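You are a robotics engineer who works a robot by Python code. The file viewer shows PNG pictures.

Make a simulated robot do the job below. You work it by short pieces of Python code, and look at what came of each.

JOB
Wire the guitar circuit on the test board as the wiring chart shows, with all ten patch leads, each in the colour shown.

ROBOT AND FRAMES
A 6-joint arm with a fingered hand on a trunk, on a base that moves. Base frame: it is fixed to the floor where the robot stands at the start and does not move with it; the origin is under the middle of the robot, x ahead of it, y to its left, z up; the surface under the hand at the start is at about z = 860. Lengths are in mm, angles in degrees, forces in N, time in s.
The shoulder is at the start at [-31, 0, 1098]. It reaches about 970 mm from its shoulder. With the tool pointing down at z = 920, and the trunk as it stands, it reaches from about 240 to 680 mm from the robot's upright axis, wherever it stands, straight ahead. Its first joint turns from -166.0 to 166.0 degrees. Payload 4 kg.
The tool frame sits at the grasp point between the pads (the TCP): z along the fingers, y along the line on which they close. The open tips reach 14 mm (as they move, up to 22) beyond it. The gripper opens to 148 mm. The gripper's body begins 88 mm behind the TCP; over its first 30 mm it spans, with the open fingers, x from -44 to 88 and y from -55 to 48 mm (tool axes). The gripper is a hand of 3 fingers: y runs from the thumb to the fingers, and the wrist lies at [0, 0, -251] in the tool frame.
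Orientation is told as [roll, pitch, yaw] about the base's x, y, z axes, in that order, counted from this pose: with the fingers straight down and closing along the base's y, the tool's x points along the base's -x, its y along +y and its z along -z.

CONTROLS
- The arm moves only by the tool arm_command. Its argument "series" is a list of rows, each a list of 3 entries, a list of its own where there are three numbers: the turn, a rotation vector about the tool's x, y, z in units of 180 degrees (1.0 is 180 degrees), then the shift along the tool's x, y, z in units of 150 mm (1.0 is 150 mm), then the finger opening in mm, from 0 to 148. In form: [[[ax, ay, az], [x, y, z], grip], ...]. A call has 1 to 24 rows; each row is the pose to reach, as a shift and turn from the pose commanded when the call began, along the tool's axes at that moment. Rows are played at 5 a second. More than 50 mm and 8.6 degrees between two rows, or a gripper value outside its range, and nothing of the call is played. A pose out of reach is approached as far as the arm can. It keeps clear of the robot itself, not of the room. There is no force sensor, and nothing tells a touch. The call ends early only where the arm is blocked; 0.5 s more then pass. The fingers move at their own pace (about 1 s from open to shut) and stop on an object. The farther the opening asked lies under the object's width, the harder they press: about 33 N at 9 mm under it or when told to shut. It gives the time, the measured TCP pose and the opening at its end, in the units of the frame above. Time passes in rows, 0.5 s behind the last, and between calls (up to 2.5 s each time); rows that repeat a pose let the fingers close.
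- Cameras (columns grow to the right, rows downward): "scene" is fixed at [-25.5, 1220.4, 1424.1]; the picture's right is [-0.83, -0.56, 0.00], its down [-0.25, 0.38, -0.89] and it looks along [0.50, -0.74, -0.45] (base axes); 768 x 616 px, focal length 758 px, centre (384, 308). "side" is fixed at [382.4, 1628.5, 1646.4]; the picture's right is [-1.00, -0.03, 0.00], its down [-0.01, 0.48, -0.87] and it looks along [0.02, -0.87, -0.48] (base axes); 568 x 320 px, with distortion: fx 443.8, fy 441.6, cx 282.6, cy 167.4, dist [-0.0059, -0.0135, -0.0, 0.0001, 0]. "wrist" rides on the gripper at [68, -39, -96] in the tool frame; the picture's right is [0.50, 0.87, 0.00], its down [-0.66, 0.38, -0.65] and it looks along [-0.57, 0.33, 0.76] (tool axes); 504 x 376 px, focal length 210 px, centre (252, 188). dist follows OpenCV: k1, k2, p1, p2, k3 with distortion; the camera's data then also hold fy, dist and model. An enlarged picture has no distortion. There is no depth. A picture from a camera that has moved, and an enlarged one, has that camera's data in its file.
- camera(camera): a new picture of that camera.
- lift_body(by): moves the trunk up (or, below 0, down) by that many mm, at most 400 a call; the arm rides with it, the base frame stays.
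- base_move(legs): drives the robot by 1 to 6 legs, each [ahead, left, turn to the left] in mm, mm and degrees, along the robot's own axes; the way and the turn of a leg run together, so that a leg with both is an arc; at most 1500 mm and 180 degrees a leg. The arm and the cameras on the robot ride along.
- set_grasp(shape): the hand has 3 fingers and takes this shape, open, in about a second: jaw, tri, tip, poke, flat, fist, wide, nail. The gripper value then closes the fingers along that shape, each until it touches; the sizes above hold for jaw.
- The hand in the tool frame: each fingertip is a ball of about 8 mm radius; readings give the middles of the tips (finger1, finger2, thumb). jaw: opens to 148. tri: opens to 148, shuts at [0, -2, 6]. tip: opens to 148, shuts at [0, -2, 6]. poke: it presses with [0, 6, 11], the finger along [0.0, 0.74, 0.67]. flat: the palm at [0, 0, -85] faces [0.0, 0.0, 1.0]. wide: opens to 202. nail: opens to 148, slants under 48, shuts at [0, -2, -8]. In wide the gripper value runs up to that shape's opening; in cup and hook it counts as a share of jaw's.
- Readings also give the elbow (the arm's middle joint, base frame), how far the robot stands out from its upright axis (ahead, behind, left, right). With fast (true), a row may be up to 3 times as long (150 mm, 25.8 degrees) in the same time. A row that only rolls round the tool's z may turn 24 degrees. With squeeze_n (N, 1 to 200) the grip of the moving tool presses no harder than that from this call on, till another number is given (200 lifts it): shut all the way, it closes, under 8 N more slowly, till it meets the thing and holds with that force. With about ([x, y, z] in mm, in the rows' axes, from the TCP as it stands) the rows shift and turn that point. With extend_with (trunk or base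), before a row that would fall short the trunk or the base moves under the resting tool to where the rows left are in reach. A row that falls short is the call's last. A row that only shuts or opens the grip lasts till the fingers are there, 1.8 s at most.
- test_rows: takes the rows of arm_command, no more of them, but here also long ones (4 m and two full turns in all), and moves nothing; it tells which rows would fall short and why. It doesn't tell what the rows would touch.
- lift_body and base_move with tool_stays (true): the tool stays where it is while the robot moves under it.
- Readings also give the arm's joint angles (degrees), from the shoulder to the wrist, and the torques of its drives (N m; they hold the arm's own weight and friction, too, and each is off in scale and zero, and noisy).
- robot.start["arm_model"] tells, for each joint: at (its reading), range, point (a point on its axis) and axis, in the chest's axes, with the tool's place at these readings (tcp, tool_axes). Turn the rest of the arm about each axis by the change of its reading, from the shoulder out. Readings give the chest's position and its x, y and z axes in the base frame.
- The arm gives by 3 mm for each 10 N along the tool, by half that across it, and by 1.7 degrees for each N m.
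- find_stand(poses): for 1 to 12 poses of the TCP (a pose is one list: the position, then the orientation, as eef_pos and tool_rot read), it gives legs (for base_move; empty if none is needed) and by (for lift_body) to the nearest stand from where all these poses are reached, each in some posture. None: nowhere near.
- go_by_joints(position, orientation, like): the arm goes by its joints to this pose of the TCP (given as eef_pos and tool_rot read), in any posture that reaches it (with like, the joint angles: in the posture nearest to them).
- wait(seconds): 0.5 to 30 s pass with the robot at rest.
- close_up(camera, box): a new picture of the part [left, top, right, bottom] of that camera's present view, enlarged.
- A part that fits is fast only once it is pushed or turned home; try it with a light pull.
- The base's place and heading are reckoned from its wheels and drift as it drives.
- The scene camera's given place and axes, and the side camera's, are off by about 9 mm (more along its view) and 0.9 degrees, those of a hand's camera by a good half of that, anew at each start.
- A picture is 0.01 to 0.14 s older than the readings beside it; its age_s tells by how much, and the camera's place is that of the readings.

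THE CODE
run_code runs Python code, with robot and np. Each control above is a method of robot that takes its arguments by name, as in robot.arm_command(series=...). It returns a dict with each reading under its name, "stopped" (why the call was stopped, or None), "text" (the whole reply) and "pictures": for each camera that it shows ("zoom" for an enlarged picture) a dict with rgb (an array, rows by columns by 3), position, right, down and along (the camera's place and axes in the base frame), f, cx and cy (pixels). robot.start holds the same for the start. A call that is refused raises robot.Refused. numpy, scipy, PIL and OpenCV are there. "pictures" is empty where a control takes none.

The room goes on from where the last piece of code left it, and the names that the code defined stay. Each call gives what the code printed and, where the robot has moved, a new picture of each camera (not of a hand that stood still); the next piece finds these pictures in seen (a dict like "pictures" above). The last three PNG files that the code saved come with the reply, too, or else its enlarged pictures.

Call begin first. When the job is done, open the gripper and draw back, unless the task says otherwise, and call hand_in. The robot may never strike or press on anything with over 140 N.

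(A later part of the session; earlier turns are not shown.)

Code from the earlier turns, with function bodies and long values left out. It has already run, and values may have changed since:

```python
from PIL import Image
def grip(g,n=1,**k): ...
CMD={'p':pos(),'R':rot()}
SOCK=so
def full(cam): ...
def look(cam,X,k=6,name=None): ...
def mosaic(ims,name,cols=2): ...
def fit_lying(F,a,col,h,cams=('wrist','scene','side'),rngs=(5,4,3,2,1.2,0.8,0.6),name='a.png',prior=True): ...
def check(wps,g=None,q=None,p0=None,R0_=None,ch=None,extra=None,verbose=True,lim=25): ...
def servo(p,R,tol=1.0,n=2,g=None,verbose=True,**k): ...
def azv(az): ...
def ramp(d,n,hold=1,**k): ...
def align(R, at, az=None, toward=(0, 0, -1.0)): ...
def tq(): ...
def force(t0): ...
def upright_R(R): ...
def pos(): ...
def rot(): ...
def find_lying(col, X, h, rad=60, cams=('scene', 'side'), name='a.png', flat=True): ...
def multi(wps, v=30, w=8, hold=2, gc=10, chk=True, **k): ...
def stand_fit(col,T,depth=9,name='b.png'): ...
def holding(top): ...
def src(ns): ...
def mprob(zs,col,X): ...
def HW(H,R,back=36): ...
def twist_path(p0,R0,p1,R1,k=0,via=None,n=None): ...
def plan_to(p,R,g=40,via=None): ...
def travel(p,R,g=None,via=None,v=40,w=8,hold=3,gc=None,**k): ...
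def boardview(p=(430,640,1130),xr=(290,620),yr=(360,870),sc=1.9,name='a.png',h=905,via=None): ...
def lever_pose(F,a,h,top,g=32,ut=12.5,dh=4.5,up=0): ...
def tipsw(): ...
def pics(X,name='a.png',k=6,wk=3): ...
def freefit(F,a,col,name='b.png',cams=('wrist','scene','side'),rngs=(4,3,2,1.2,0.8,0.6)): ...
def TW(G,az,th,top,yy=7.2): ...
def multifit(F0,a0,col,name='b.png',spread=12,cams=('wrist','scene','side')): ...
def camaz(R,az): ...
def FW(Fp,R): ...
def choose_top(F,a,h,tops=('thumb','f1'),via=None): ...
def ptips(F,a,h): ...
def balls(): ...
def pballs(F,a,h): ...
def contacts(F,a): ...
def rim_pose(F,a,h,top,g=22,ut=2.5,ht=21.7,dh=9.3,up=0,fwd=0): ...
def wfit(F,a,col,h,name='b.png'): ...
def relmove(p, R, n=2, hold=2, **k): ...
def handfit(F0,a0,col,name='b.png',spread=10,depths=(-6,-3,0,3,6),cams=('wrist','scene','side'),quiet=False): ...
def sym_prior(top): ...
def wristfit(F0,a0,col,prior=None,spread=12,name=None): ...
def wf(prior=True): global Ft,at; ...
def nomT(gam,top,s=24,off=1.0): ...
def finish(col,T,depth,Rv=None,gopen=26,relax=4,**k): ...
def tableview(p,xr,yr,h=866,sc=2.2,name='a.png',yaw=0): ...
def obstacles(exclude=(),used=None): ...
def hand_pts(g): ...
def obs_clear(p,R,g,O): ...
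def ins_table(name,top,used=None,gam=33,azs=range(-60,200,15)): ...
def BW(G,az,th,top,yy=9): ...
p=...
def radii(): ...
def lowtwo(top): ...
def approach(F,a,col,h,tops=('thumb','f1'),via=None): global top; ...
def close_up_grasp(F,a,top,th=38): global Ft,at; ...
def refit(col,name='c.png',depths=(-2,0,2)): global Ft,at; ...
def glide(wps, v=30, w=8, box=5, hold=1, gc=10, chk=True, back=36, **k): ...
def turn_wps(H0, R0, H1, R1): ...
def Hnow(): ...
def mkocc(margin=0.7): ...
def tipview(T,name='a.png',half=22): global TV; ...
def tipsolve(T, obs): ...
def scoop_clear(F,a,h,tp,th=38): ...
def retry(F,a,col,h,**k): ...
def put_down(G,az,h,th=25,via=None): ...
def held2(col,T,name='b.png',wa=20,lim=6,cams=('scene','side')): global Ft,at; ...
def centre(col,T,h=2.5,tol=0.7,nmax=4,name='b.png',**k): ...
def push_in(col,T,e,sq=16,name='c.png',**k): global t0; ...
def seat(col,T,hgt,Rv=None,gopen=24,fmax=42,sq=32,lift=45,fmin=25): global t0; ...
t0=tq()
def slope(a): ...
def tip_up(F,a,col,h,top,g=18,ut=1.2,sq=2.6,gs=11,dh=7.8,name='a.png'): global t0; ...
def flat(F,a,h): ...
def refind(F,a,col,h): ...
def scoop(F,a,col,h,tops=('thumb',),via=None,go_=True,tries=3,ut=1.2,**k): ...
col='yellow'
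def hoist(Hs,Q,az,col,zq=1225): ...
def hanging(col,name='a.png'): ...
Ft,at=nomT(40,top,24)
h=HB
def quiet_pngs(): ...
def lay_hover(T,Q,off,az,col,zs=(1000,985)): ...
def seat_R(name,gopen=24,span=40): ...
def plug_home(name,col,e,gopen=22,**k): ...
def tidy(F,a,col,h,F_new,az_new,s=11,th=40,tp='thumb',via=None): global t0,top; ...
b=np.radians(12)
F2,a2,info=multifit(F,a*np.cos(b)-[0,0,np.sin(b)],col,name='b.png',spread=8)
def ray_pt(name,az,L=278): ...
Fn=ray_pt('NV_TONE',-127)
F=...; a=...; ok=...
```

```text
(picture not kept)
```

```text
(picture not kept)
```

```python
print(pos(),rot())
import inspect
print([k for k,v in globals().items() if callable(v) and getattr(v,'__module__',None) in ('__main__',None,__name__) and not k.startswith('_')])
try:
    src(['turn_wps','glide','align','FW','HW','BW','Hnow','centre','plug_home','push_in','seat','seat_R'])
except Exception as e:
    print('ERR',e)
```

```text
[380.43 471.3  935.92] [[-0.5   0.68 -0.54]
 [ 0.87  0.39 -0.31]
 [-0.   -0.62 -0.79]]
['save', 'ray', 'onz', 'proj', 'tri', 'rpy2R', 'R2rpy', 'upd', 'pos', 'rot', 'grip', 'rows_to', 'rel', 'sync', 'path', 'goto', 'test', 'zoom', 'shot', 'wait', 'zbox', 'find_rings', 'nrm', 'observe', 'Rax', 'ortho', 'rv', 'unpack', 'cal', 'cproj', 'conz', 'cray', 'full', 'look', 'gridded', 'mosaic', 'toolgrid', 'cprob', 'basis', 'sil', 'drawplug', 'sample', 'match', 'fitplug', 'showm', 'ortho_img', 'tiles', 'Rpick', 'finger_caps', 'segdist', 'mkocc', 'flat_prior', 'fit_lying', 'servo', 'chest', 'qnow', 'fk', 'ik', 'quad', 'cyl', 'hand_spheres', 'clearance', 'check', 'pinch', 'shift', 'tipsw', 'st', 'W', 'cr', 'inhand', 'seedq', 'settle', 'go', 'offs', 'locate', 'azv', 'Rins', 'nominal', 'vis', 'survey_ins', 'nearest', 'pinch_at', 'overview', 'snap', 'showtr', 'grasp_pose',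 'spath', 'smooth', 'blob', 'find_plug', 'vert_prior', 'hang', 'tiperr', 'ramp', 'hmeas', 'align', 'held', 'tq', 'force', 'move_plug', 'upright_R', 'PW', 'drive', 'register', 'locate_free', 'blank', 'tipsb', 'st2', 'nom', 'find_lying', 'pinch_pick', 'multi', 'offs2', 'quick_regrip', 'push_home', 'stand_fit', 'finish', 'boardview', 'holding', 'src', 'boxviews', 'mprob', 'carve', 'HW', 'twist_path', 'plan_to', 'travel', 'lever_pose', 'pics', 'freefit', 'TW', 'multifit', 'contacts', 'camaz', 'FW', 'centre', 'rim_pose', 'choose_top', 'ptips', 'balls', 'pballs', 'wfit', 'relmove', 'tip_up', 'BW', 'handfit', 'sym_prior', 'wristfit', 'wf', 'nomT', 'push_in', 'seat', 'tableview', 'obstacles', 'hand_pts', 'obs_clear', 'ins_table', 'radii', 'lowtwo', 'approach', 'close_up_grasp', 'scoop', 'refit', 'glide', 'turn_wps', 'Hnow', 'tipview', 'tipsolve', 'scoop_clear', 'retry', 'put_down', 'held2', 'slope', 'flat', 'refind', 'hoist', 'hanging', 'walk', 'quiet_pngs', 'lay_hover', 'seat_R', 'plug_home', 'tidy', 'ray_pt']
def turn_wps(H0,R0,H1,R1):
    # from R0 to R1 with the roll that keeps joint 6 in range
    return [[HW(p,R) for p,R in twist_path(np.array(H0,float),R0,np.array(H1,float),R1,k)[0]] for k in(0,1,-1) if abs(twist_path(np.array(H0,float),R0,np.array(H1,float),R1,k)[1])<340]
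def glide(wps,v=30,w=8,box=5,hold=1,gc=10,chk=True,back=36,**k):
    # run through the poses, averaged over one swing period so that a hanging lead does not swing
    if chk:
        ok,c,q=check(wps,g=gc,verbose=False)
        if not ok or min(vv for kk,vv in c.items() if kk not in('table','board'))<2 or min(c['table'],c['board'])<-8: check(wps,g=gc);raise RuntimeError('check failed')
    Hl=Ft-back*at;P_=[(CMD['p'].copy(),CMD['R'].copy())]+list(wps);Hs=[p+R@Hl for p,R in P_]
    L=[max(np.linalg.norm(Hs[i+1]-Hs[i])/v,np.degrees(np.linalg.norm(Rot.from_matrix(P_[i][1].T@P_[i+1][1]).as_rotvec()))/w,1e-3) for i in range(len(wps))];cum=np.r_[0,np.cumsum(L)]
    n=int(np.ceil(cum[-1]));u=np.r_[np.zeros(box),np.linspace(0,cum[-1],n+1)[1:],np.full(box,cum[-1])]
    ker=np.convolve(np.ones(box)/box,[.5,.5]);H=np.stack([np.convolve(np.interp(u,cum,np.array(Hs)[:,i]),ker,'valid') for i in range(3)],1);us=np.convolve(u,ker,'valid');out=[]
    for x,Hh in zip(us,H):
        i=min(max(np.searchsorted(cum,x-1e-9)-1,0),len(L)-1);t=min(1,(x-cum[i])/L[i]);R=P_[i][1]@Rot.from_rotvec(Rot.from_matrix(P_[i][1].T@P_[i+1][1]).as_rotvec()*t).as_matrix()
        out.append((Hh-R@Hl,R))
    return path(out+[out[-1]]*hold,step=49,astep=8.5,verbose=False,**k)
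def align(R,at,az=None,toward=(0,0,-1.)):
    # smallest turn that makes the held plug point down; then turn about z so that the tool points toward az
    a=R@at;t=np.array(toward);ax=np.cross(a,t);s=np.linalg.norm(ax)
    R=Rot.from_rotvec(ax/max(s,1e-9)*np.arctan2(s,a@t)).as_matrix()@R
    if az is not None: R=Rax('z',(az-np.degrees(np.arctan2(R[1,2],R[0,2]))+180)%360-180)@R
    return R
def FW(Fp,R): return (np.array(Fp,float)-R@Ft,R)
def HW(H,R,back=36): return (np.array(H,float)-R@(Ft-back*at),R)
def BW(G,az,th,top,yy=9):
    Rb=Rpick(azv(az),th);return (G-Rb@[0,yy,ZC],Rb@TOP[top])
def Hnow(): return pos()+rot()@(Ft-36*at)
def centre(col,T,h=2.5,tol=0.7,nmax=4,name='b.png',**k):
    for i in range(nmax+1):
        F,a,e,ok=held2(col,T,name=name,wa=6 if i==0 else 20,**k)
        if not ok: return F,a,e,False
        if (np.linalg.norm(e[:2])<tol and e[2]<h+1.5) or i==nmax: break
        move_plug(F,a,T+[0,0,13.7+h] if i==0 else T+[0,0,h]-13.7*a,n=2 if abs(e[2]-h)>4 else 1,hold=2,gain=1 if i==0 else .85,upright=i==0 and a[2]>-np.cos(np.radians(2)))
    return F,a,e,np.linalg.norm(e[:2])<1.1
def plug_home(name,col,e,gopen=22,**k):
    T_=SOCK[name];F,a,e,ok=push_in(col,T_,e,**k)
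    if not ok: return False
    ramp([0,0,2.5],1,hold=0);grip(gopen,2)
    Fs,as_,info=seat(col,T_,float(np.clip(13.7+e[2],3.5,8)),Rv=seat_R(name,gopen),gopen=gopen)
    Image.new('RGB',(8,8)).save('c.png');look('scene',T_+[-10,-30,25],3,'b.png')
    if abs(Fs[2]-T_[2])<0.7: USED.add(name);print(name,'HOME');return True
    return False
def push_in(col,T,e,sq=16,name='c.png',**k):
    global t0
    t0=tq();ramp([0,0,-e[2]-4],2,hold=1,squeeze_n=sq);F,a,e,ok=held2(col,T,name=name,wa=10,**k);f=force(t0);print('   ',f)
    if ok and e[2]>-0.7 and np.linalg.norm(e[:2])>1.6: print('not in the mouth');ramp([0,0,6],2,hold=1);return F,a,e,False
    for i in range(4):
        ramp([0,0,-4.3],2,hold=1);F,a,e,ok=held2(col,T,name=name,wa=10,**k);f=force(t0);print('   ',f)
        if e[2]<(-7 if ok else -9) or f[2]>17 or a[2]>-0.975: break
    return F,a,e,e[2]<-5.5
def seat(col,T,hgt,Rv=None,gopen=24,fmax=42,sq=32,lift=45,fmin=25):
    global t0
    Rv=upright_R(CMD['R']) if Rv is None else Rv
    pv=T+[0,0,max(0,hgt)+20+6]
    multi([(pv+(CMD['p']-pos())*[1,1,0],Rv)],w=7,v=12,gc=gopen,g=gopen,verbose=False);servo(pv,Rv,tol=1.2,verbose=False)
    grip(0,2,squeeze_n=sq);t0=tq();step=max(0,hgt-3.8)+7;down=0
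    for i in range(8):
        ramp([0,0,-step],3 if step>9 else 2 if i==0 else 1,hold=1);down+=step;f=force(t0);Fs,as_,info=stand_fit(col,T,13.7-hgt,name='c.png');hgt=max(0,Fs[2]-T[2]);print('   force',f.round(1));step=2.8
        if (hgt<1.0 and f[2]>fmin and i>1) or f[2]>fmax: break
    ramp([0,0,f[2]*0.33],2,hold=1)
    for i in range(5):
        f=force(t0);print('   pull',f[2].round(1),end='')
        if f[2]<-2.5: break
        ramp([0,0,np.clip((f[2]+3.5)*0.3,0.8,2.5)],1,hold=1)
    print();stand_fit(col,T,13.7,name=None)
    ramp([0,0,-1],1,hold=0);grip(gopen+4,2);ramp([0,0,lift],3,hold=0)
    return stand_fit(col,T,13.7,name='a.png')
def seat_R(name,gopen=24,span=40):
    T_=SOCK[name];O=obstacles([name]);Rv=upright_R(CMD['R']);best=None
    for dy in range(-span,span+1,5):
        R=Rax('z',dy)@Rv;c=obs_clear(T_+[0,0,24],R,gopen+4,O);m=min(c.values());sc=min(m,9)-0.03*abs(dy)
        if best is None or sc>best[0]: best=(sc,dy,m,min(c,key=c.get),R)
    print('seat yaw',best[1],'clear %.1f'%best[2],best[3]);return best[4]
at 1158 s; pictures: none, as the robot has not moved
```

```python
import os
print(os.getcwd(), os.listdir('.'))
print(SOCK)
p=pics()
print(p.keys())
Image.fromarray(p['scene']['rgb']).save('a.png')
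Image.fromarray(p['side']['rgb']).save('b.png')
Image.fromarray(p['wrist']['rgb']).save('c.png')
```

```text
/workdir/runs/start0 ['now.json', '.link', '.new', 'a.png', '.mark', 'c.png', 'nail.png', '.shown', 'tri.png', 'printed.txt', 'pics', 'jaw.png', 'b.png', 'tip.png']
{'N_HOT': array([563.96, 771.35, 899.87]), 'N_EARTH': array([514.17, 774.65, 899.87]), 'NV_IN': array([519.47, 704.31, 899.87]), 'NV_TONE': array([516.79, 664.52, 899.87]), 'NV_OUT': array([514.14, 624.83, 899.87]), 'NT_IN': array([509.48, 555.28, 899.87]), 'SW_NECK': array([466.04, 473.17, 899.87]), 'SW_OUT': array([428.42, 388.72, 899.87]), 'SW_BRIDGE': array([402.37, 477.44, 899.87]), 'TIP': array([336.34, 431.97, 899.87]), 'SLEEVE': array([349.64, 480.96, 899.87]), 'E1': array([452.16, 743.8 , 899.87]), 'E2': array([448.5 , 689.08, 899.87]), 'E3': array([440.52, 569.76, 899.87]), 'B_EARTH': array([394.88, 782.59, 899.87]), 'B_HOT': array([345.08, 786.  , 899.87]), 'BV_IN': array([380.23, 713.63, 899.87]), 'BV_TONE': array([377.57, 673.81, 899.87]), 'BV_OUT': array([374.91, 634.14, 899.87]), 'BT_IN': array([370.27, 564.58, 899.87])}
Traceback (most recent call last):
  File "code178", line 4, in <module>
    p=pics()
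TypeError: pics() missing 1 required positional argument: 'X'
at 1158 s; pictures: none, as the robot has not moved
```

```python
for c,n in (('scene','a.png'),('side','b.png'),('wrist','c.png')):
    Image.fromarray(full(c)['rgb']).save(n)
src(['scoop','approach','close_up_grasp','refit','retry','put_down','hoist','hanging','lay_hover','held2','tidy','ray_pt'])
```

```text
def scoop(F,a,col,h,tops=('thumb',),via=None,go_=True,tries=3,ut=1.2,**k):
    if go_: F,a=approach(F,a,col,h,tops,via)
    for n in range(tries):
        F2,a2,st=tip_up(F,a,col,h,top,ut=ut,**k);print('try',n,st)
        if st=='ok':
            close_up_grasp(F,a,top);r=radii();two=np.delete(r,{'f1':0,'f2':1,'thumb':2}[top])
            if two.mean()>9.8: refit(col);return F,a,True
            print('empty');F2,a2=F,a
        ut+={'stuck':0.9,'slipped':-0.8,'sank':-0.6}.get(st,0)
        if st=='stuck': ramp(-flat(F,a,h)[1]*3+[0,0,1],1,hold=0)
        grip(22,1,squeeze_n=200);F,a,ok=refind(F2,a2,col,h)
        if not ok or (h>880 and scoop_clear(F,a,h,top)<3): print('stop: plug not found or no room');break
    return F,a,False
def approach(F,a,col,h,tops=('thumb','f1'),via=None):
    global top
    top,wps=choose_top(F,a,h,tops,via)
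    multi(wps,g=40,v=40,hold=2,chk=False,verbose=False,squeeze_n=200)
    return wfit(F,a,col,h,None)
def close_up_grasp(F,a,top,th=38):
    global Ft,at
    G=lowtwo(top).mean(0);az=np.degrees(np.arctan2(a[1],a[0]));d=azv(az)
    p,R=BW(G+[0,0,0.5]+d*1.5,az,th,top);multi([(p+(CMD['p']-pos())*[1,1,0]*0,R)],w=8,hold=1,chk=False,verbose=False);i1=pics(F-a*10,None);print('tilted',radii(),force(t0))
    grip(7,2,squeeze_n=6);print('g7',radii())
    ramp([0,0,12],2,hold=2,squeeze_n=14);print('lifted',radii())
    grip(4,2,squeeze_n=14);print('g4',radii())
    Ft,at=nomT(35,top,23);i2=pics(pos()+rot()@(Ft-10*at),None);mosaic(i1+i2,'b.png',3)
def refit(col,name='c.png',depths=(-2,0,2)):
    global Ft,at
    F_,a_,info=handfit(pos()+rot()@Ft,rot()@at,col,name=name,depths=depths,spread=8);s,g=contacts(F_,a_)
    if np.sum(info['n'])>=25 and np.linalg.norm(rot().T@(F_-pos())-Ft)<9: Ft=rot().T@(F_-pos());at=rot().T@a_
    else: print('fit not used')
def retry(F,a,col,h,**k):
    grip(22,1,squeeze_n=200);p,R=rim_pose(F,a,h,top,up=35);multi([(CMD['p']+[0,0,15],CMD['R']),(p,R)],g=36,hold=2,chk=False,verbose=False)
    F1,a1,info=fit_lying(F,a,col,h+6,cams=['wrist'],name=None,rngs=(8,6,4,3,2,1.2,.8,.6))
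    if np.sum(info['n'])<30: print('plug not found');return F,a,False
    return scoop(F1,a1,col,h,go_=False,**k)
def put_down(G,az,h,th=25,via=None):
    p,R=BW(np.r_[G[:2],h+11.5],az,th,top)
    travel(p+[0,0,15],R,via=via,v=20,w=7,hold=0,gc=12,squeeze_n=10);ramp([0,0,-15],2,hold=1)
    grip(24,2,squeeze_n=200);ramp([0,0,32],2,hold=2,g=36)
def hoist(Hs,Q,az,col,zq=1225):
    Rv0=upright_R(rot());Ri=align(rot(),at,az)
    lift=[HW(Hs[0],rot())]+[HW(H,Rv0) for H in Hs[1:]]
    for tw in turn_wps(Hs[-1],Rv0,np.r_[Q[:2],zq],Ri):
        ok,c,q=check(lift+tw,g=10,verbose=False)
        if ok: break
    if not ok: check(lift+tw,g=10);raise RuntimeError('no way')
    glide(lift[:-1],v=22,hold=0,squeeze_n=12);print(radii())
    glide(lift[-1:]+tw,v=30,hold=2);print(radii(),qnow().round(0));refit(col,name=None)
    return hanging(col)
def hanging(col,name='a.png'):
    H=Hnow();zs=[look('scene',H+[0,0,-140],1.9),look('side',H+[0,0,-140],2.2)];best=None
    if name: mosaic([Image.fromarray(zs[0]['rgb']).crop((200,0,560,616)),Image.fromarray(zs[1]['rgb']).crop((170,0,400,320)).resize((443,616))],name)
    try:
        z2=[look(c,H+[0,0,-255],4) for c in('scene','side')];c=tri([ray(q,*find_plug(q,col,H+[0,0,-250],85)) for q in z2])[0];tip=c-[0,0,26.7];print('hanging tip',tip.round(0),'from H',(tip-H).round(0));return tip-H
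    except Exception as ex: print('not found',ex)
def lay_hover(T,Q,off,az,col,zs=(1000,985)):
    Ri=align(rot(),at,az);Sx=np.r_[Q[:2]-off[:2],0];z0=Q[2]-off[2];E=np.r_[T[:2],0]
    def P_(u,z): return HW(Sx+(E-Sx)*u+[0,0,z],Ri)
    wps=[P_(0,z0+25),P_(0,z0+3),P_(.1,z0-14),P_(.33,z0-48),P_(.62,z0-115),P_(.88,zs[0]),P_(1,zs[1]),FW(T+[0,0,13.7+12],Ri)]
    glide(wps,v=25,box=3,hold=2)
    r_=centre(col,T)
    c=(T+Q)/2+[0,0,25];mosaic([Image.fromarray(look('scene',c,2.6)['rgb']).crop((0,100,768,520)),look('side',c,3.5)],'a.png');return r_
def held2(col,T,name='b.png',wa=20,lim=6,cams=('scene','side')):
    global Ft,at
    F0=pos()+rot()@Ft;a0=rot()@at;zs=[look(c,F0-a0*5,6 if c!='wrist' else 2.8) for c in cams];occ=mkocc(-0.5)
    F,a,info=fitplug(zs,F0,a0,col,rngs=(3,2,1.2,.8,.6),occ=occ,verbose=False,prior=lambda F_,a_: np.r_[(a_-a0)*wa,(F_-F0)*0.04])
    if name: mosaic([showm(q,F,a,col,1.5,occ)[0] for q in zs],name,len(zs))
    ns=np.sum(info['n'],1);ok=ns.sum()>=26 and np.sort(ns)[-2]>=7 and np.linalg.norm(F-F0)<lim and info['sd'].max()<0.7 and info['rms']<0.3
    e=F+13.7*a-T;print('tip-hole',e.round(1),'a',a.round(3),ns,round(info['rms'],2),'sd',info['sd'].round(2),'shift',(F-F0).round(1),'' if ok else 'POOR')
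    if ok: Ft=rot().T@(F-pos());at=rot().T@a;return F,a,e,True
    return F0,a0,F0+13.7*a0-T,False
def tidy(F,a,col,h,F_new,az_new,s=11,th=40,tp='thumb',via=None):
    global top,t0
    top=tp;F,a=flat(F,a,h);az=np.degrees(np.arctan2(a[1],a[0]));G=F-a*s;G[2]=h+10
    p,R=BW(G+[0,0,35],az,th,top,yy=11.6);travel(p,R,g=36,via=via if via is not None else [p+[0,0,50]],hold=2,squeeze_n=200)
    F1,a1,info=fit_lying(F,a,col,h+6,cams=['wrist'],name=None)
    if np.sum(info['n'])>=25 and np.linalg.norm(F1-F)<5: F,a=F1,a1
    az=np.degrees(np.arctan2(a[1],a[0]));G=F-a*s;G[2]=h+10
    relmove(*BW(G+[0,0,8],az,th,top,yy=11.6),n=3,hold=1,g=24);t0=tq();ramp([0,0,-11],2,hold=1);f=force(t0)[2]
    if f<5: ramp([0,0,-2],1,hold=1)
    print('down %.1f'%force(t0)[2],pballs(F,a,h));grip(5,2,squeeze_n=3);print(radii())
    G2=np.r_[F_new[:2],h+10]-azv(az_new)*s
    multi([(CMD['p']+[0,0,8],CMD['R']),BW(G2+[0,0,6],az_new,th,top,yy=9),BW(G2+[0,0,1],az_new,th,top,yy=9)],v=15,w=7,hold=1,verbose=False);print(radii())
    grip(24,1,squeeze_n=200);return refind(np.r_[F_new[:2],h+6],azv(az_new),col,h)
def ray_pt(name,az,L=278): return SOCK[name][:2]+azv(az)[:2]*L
at 1158 s; pictures: a.png, b.png, c.png
```

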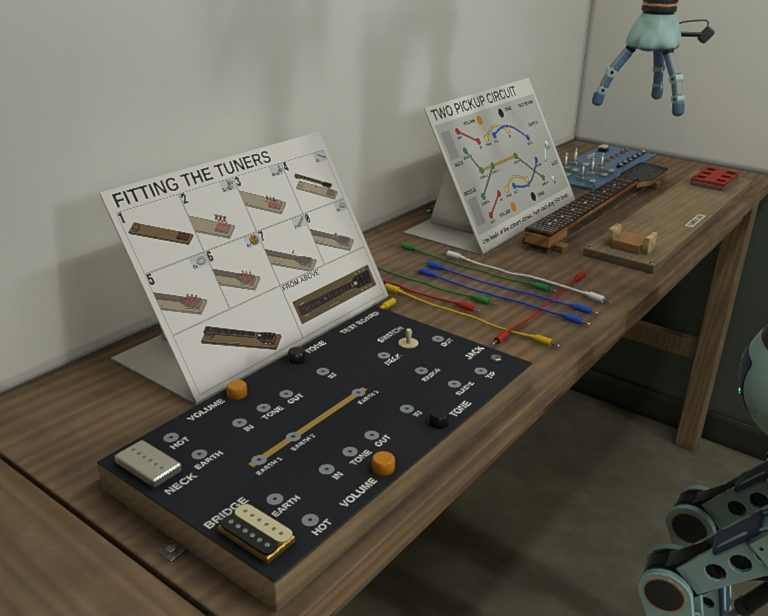

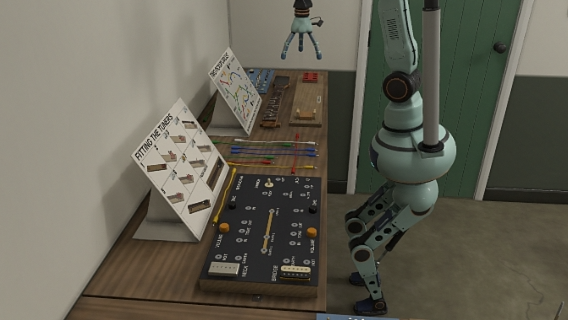

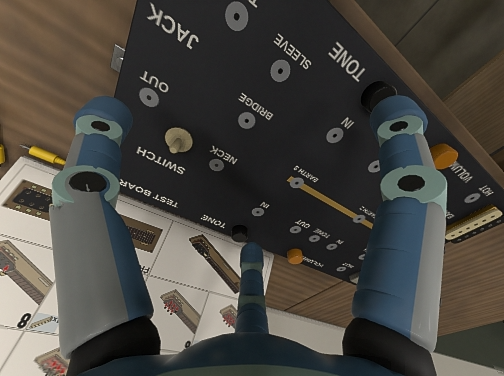

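```python
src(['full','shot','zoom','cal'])
for c,n in (('scene','a.png'),('side','b.png'),('wrist','c.png')):
    r=robot.camera(camera=c);Image.fromarray(r['pictures'][c]['rgb']).save(n)
```

```text
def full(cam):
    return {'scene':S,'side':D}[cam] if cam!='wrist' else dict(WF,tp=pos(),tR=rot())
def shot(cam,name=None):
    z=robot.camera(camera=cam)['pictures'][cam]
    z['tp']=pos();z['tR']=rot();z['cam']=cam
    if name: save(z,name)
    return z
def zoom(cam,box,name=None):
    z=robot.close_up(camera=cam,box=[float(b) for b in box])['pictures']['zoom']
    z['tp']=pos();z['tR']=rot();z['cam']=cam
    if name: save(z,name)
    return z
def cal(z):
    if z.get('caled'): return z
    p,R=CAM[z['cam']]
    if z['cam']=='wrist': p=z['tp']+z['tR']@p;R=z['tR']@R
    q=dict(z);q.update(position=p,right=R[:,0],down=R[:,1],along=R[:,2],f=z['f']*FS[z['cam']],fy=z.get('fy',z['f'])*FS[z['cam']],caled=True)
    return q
at 1158 s; pictures: a.png, b.png, c.png
```

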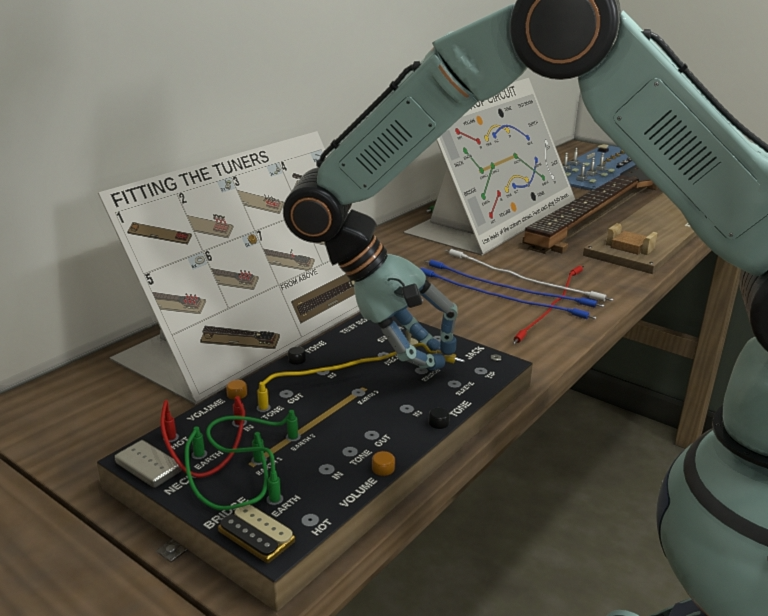

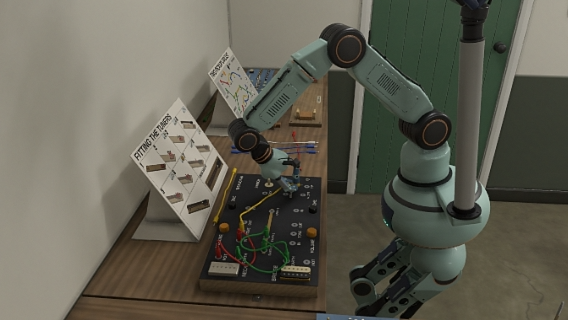

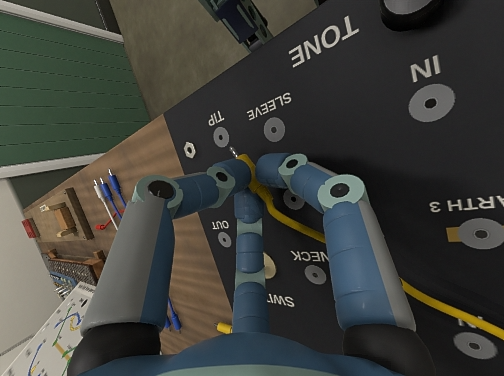

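```python
T=SOCK['NT_IN'];col='yellow'
Ri=align(rot(),at,115);Ru=align(rot(),at,50);Rv0=upright_R(rot())
print(Hnow())
wps=[HW([405,495,965],rot()),HW([440,500,1005],Rv0),HW([490,495,1015],Ru),HW([545,505,1010],Ri),HW([555,540,1000],Ri)]
ok,c,q=check(wps+[FW(T+[0,0,25.7],Ri)],g=10)
print(ok)
```

```text
[392.27 477.81 931.67]
0 q [-17.  32.  89.  -9.  88.  -7.]  {}
1 q [-12.  10. 110.  -2.  51. -15.]  {}
2 q [   5.    9.  124.   69.   34. -111.]  {}
3 q [   5.   39.   70.   34.   85. -129.]  {}
4 q [   2.   41.   68.   35.   83. -126.]  {}
5 q [   0.   37.   83.   37.   73. -131.]  {}
True
at 1158 s; pictures: none, as the robot has not moved
```

```python
glide(wps,v=22,w=8,box=3,hold=1,squeeze_n=14)
print(radii())
def two(c,k=(2.6,3.5),name='a.png'):
    c=np.array(c,float);mosaic([Image.fromarray(look('scene',c,k[0])['rgb']).crop((0,100,768,520)),look('side',c,k[1])],name)
two([500,590,940])
refit(col)
```

```text
[13.  12.2  9.2]
F [554.8 539.6 966.7] slope 86.6 az 151.3 [[3, 2, 0, 0], [17, 13, 0, 0], [11, 13, 0, 0]] 0.13
  s [23.9 24.2 13.3] dist [13.9 14.7 15.9] gaps [ 87.  96. 177.] angle to tool 36 r [13.  12.2  9.2]
at 1164 s; pictures: scene, wrist, side, a.png, c.png
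```

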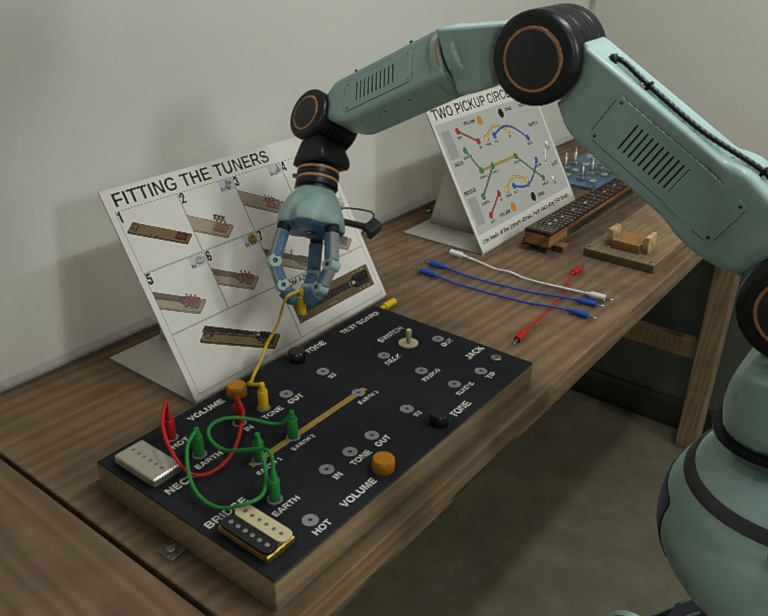

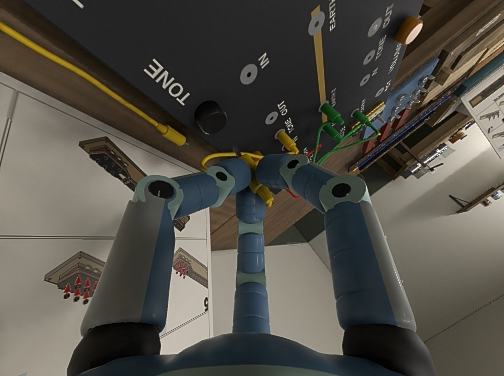

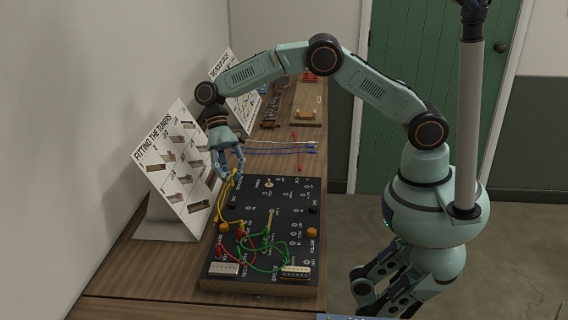

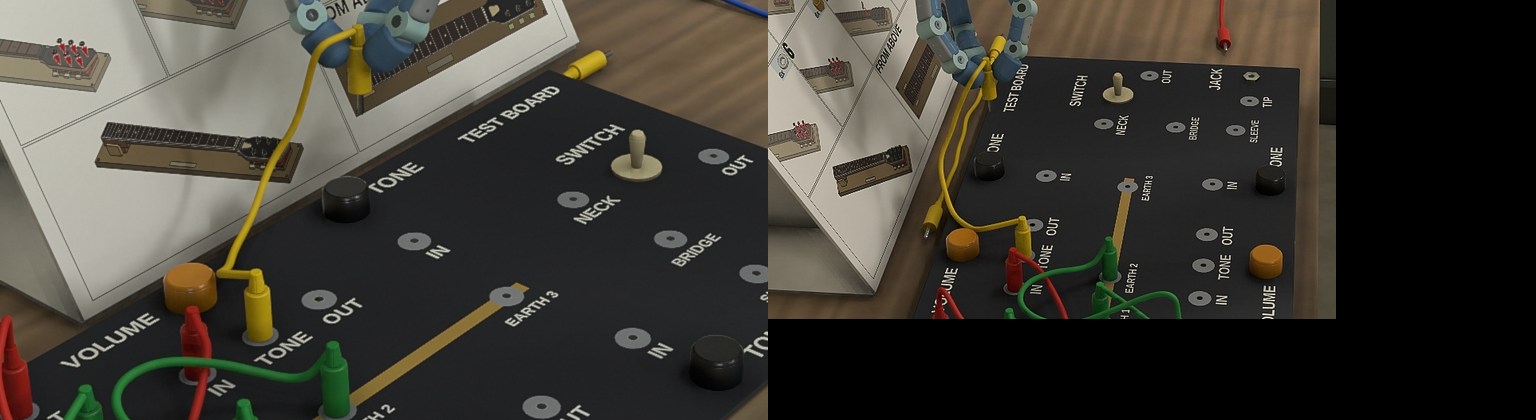

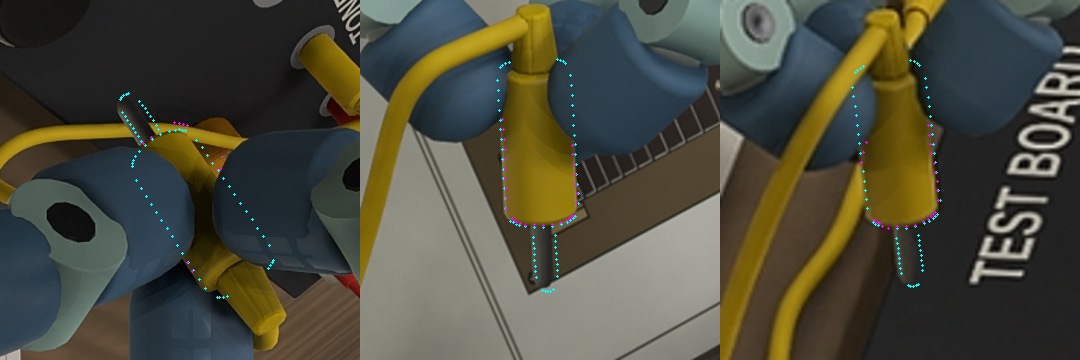

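```python
Ri=align(rot(),at,115)
glide([HW([530,555,980],Ri),FW(T+[0,0,25.7],Ri)],v=18,box=2,hold=2)
F,a,e,ok=centre(col,T);print(ok,e)
two([520,590,920]);Image.new('RGB',(8,8)).save('c.png')
```

```text
tip-hole [ 4.6 -0.7 12.1] a [ 0.    0.03 -1.  ] [30 27] 0.12 sd [0.25 0.44 0.09] shift [-0.5 -1.5 -1.3] 
tip-hole [0.9 1.3 3. ] a [ 0.    0.03 -1.  ] [29 28] 0.12 sd [0.11 0.16 0.09] shift [1.1 1.3 0.1] 
tip-hole [-0.5  0.3  2.3] a [ 0.    0.04 -1.  ] [28 25] 0.1 sd [0.12 0.18 0.09] shift [-1.   0.2  1.8] 
True [-0.54  0.33  2.35]
at 1167 s; pictures: scene, wrist, side, b.png, a.png, c.png
```

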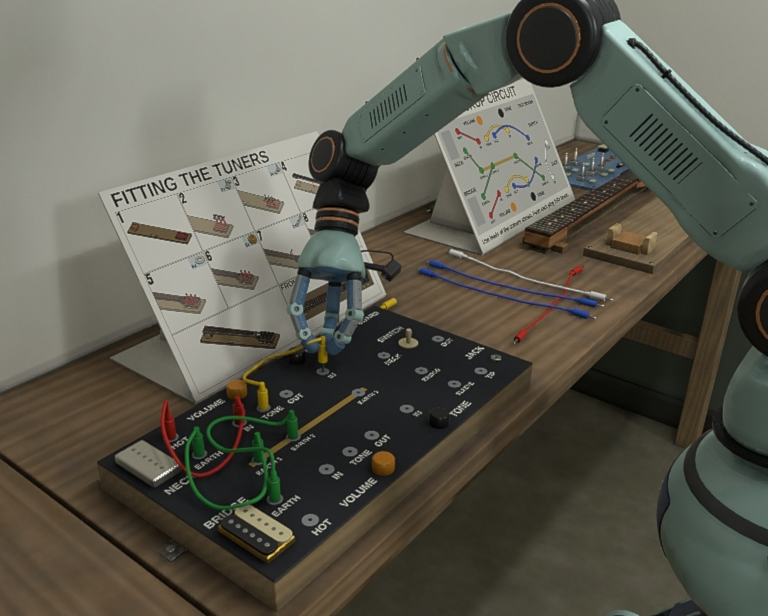

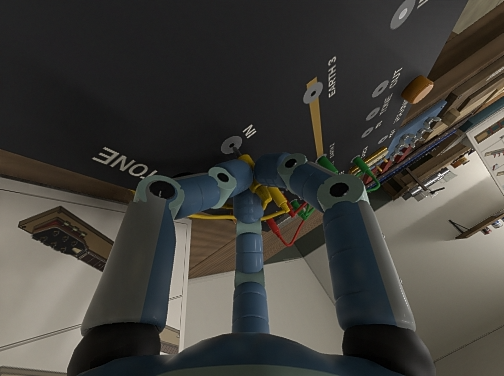

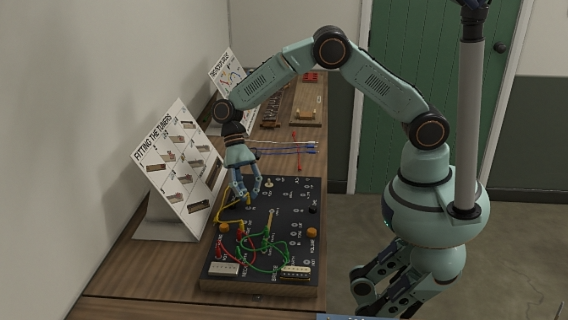

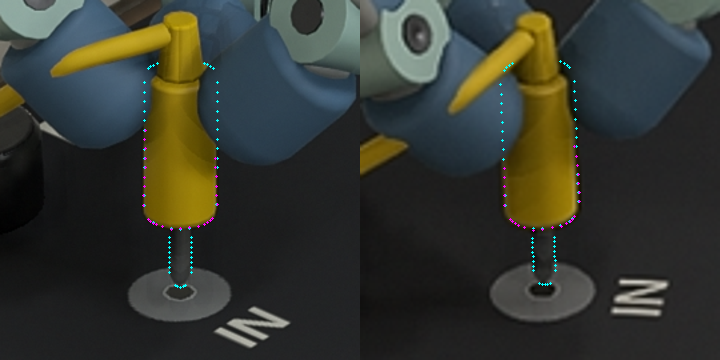

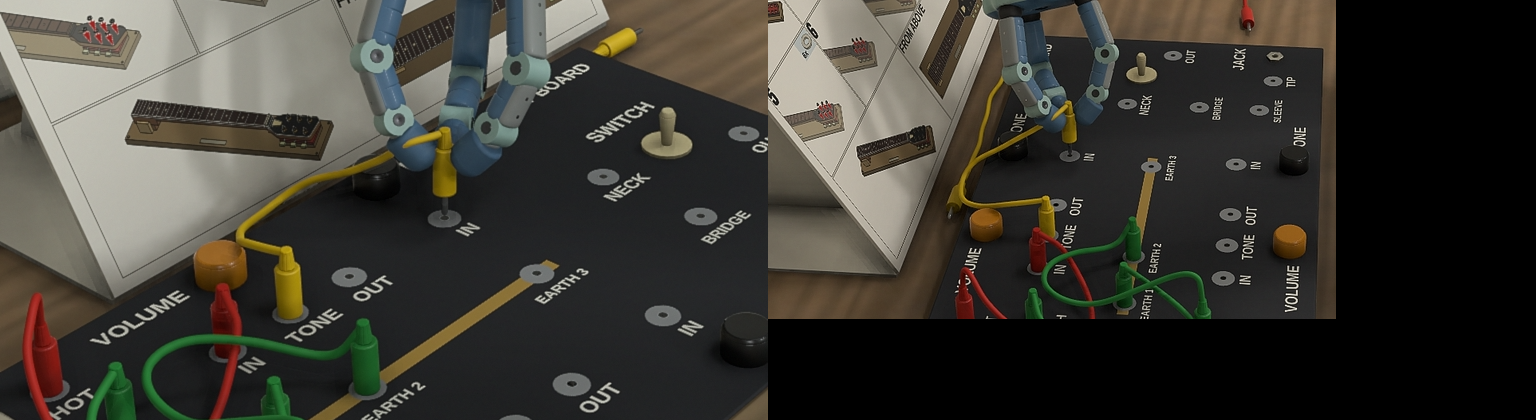

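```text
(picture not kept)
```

```python
ok=plug_home('NT_IN',col,e);print(ok)
```

```text
tip-hole [-1.   0.3 -3.1] a [ 0.01  0.05 -1.  ] [28 27] 0.15 sd [0.22 0.31 0.08] shift [ 2.1  0.4 -2.1] 
    [ 1.05 -1.07  4.54]
tip-hole [-0.5  0.1 -6.3] a [ 0.03  0.05 -1.  ] [28 27] 0.19 sd [0.19 0.36 0.09] shift [-1.  -0.1  0.4] 
    [ 0.83 -0.92  6.29]
tip-hole [-0.2  0.5 -7.5] a [ 0.04  0.06 -1.  ] [25 24] 0.11 sd [0.21 0.25 0.09] shift [ 0.3 -0.   2.7] 
    [ 2.31 -1.66 13.97]
seat yaw 0 clear 18.8 kNT
  standing: front height 6.51 a [ 0.05 -0.1  -0.99] [[1, 13, 0, 0], [1, 16, 0, 0]] 0.2
   force [ 2.8 -1.  13.6]
  standing: front height 6.57 a [ 0.07 -0.1  -0.99] [[1, 13, 0, 0], [1, 16, 0, 0]] 0.2
   force [ 6.4 -2.3 14.6]
  standing: front height 6.62 a [ 0.07 -0.11 -0.99] [[0, 13, 0, 0], [0, 15, 0, 0]] 0.22
   force [ 7.3 -4.2 19.9]
  standing: front height 6.54 a [ 0.07 -0.11 -0.99] [[0, 13, 0, 0], [2, 13, 0, 0]] 0.22
   force [ 6.7 -4.4 22.2]
  standing: front height 5.99 a [ 0.07 -0.07 -0.99] [[2, 9, 0, 0], [2, 12, 0, 0]] 0.21
   force [ 7.8 -4.6 24. ]
  standing: front height 5.82 a [ 0.06 -0.08 -0.99] [[3, 11, 0, 0], [2, 13, 0, 0]] 0.2
   force [ 7.4 -4.9 23.9]
  standing: front height 6.09 a [ 0.07 -0.1  -0.99] [[3, 10, 0, 0], [2, 13, 0, 0]] 0.21
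   force [ 7.2 -6.1 30.2]
  standing: front height 5.90 a [ 0.06 -0.1  -0.99] [[2, 8, 0, 0], [2, 12, 0, 0]] 0.22
   force [ 6.9 -6.6 38.5]
   pull 7.7   pull -0.4   pull -2.5
  standing: front height 6.11 a [ 0.08 -0.12 -0.99] [[1, 11, 0, 0], [1, 13, 0, 0]] 0.23
  standing: front height 6.80 a [ 0.03 -0.04 -1.  ] [[28, 21, 0, 0], [27, 17, 0, 0]] 0.16
False
at 1188 s; pictures: scene, wrist, side, a.png, c.png, b.png
```

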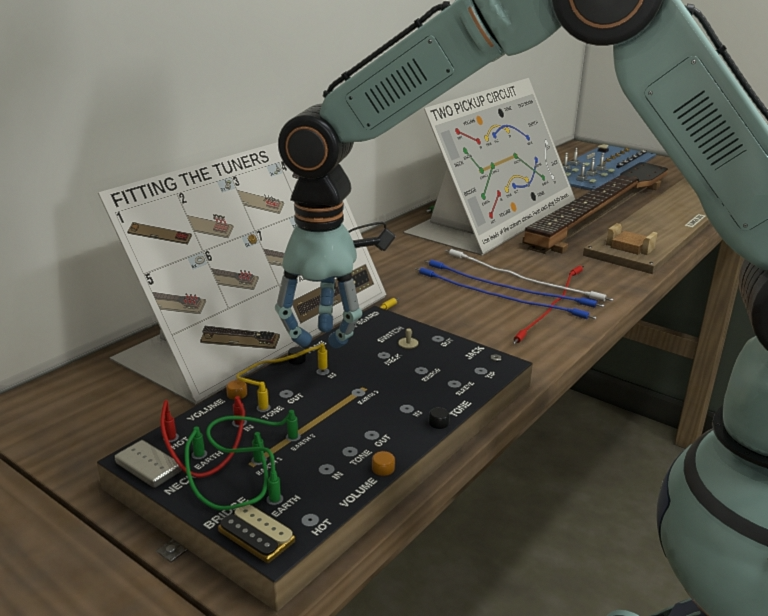

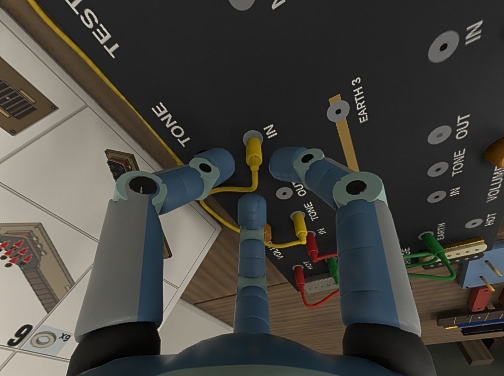

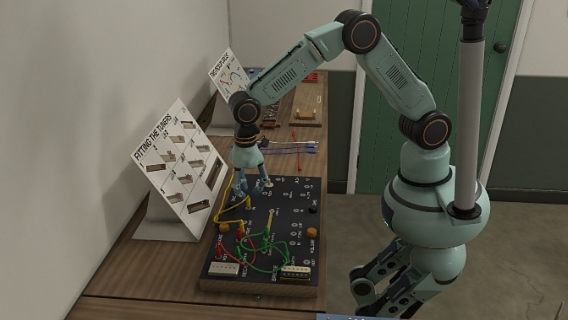

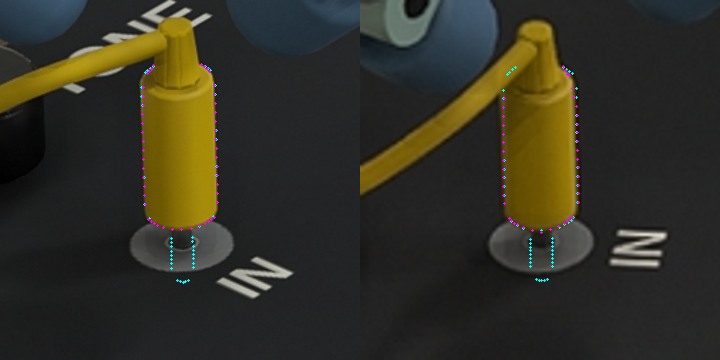

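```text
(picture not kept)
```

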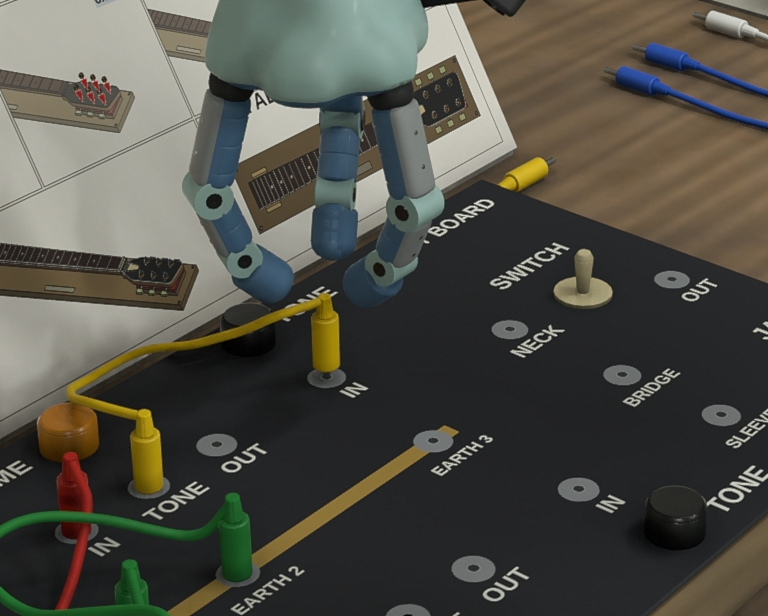

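```python
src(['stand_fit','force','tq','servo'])
F1,a1,info=fit_lying(T+[0,0,6.8],[0.03,-0.04,-1],col,0,cams=['wrist'],name='a.png',prior=False)
print(F1-T,a1,info['n'],pos()-T, rot())
```

```text
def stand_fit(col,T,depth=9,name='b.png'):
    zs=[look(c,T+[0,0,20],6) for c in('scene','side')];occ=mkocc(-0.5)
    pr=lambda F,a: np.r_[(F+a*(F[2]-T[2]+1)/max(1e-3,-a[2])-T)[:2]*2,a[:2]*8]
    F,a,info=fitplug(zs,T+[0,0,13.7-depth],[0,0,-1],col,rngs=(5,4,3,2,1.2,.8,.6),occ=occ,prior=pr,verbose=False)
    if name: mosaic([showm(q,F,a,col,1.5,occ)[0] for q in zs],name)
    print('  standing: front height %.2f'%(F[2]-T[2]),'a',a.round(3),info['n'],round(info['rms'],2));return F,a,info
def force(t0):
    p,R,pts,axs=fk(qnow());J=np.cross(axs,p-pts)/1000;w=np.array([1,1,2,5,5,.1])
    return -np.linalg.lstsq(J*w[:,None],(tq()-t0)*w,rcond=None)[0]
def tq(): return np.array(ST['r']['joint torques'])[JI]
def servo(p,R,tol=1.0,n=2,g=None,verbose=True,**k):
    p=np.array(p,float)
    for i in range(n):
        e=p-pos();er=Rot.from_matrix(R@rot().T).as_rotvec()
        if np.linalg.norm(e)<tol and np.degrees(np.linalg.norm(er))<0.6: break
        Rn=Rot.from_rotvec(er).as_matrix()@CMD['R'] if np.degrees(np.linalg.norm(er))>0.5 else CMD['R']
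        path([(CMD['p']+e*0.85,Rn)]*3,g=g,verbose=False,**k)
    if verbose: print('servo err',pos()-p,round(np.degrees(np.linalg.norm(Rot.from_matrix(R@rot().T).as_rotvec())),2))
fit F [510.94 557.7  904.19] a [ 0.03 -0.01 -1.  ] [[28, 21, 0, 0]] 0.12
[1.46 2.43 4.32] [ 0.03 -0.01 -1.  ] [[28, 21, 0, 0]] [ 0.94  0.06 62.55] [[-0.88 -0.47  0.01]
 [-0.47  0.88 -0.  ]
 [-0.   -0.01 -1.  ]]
at 1188 s; pictures: a.png
```

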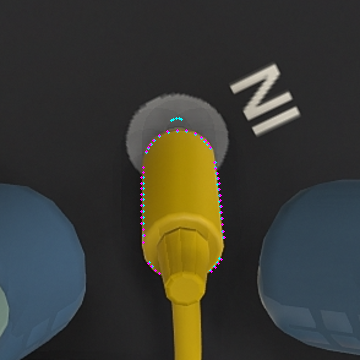

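```python
def seat(col,T,hgt,Rv=None,gopen=24,fmax=40,sq=32,lift=45,fmin=25,yo=-2.0):
    global t0
    Rv=upright_R(CMD['R']) if Rv is None else Rv
    pv=T+[0,0,max(0,hgt)+20+6]+Rv[:,1]*yo
    multi([(pv+(CMD['p']-pos())*[1,1,0],Rv)],w=7,v=12,gc=gopen,g=gopen,verbose=False);servo(pv,Rv,tol=1.2,verbose=False)
    t0=tq();grip(0,2,squeeze_n=sq)
    def lean(a_): return a_[:2]*26*0.8 if np.linalg.norm(a_[:2])>0.035 else np.zeros(2)
    for i in range(3):
        Fs,as_,info=stand_fit(col,T,13.7-hgt,name=None);print('   grip force',force(t0).round(1))
        if np.linalg.norm(as_[:2])<0.045 or i==2: break
        ramp(np.r_[lean(as_),0],1,hold=1)
    t0=tq();step=max(0,hgt-3.8)+7
    for i in range(8):
        ramp(np.r_[lean(as_)*(i>0),-step],3 if step>9 else 2 if i==0 else 1,hold=1);f=force(t0);Fs,as_,info=stand_fit(col,T,13.7-hgt,name='c.png');hgt=max(0,Fs[2]-T[2]);print('   force',f.round(1));step=2.8
        if (hgt<1.0 and f[2]>fmin and i>1) or f[2]>fmax: break
    ramp([0,0,f[2]*0.33],2,hold=1)
    for i in range(5):
        f=force(t0);print('   pull',f[2].round(1),end='')
        if f[2]<-2.5: break
        ramp([0,0,np.clip((f[2]+3.5)*0.3,0.8,2.5)],1,hold=1)
    print();stand_fit(col,T,13.7,name=None)
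    ramp([0,0,-1],1,hold=0);grip(gopen+4,2);ramp([0,0,lift],3,hold=0)
    return stand_fit(col,T,13.7,name='a.png')
Fs,as_,info=seat(col,T,6.8,Rv=upright_R(CMD['R']),gopen=24,yo=-3)
```

```text
standing: front height 6.71 a [ 0.01  0.   -1.  ] [[3, 18, 0, 0], [6, 14, 0, 0]] 0.15
   grip force [-0.7  0.4 -2.4]
  standing: front height 1.62 a [ 0.03  0.03 -1.  ] [[4, 17, 0, 0], [4, 14, 0, 0]] 0.13
   force [-1.   0.7 15.1]
  standing: front height 0.09 a [ 0.03  0.01 -1.  ] [[5, 16, 0, 0], [4, 16, 0, 0]] 0.16
   force [-1.5 -0.1 15. ]
  standing: front height 1.20 a [ 0.14 -0.01 -0.99] [[13, 13, 0, 0], [13, 8, 0, 0]] 0.32
   force [17.9  4.7 15.3]
  standing: front height 1.37 a [ 0.14 -0.01 -0.99] [[13, 12, 0, 0], [13, 6, 0, 0]] 0.34
   force [15.4  5.5 23.9]
  standing: front height 1.36 a [ 0.14 -0.01 -0.99] [[15, 12, 0, 0], [13, 7, 0, 0]] 0.34
   force [12.5  5.4 29.9]
  standing: front height 1.23 a [ 0.14 -0.01 -0.99] [[15, 16, 0, 0], [14, 8, 0, 0]] 0.34
   force [14.8  7.5 32. ]
  standing: front height 1.23 a [ 0.15 -0.01 -0.99] [[15, 17, 0, 0], [14, 11, 0, 0]] 0.33
   force [13.9  9.6 34.2]
  standing: front height 1.31 a [ 0.17 -0.01 -0.98] [[14, 17, 0, 0], [14, 11, 0, 0]] 0.34
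   force [16.7 13.7 40. ]
   pull 8.2   pull 3.2   pull -0.1   pull -0.9   pull -2.8
  standing: front height 1.44 a [ 0.16  0.07 -0.98] [[17, 17, 0, 0], [14, 17, 0, 0]] 0.39
  standing: front height 1.40 a [-0.   -0.02 -1.  ] [[28, 21, 0, 0], [25, 17, 0, 0]] 0.15
at 1208 s; pictures: scene, wrist, side, c.png, a.png
```

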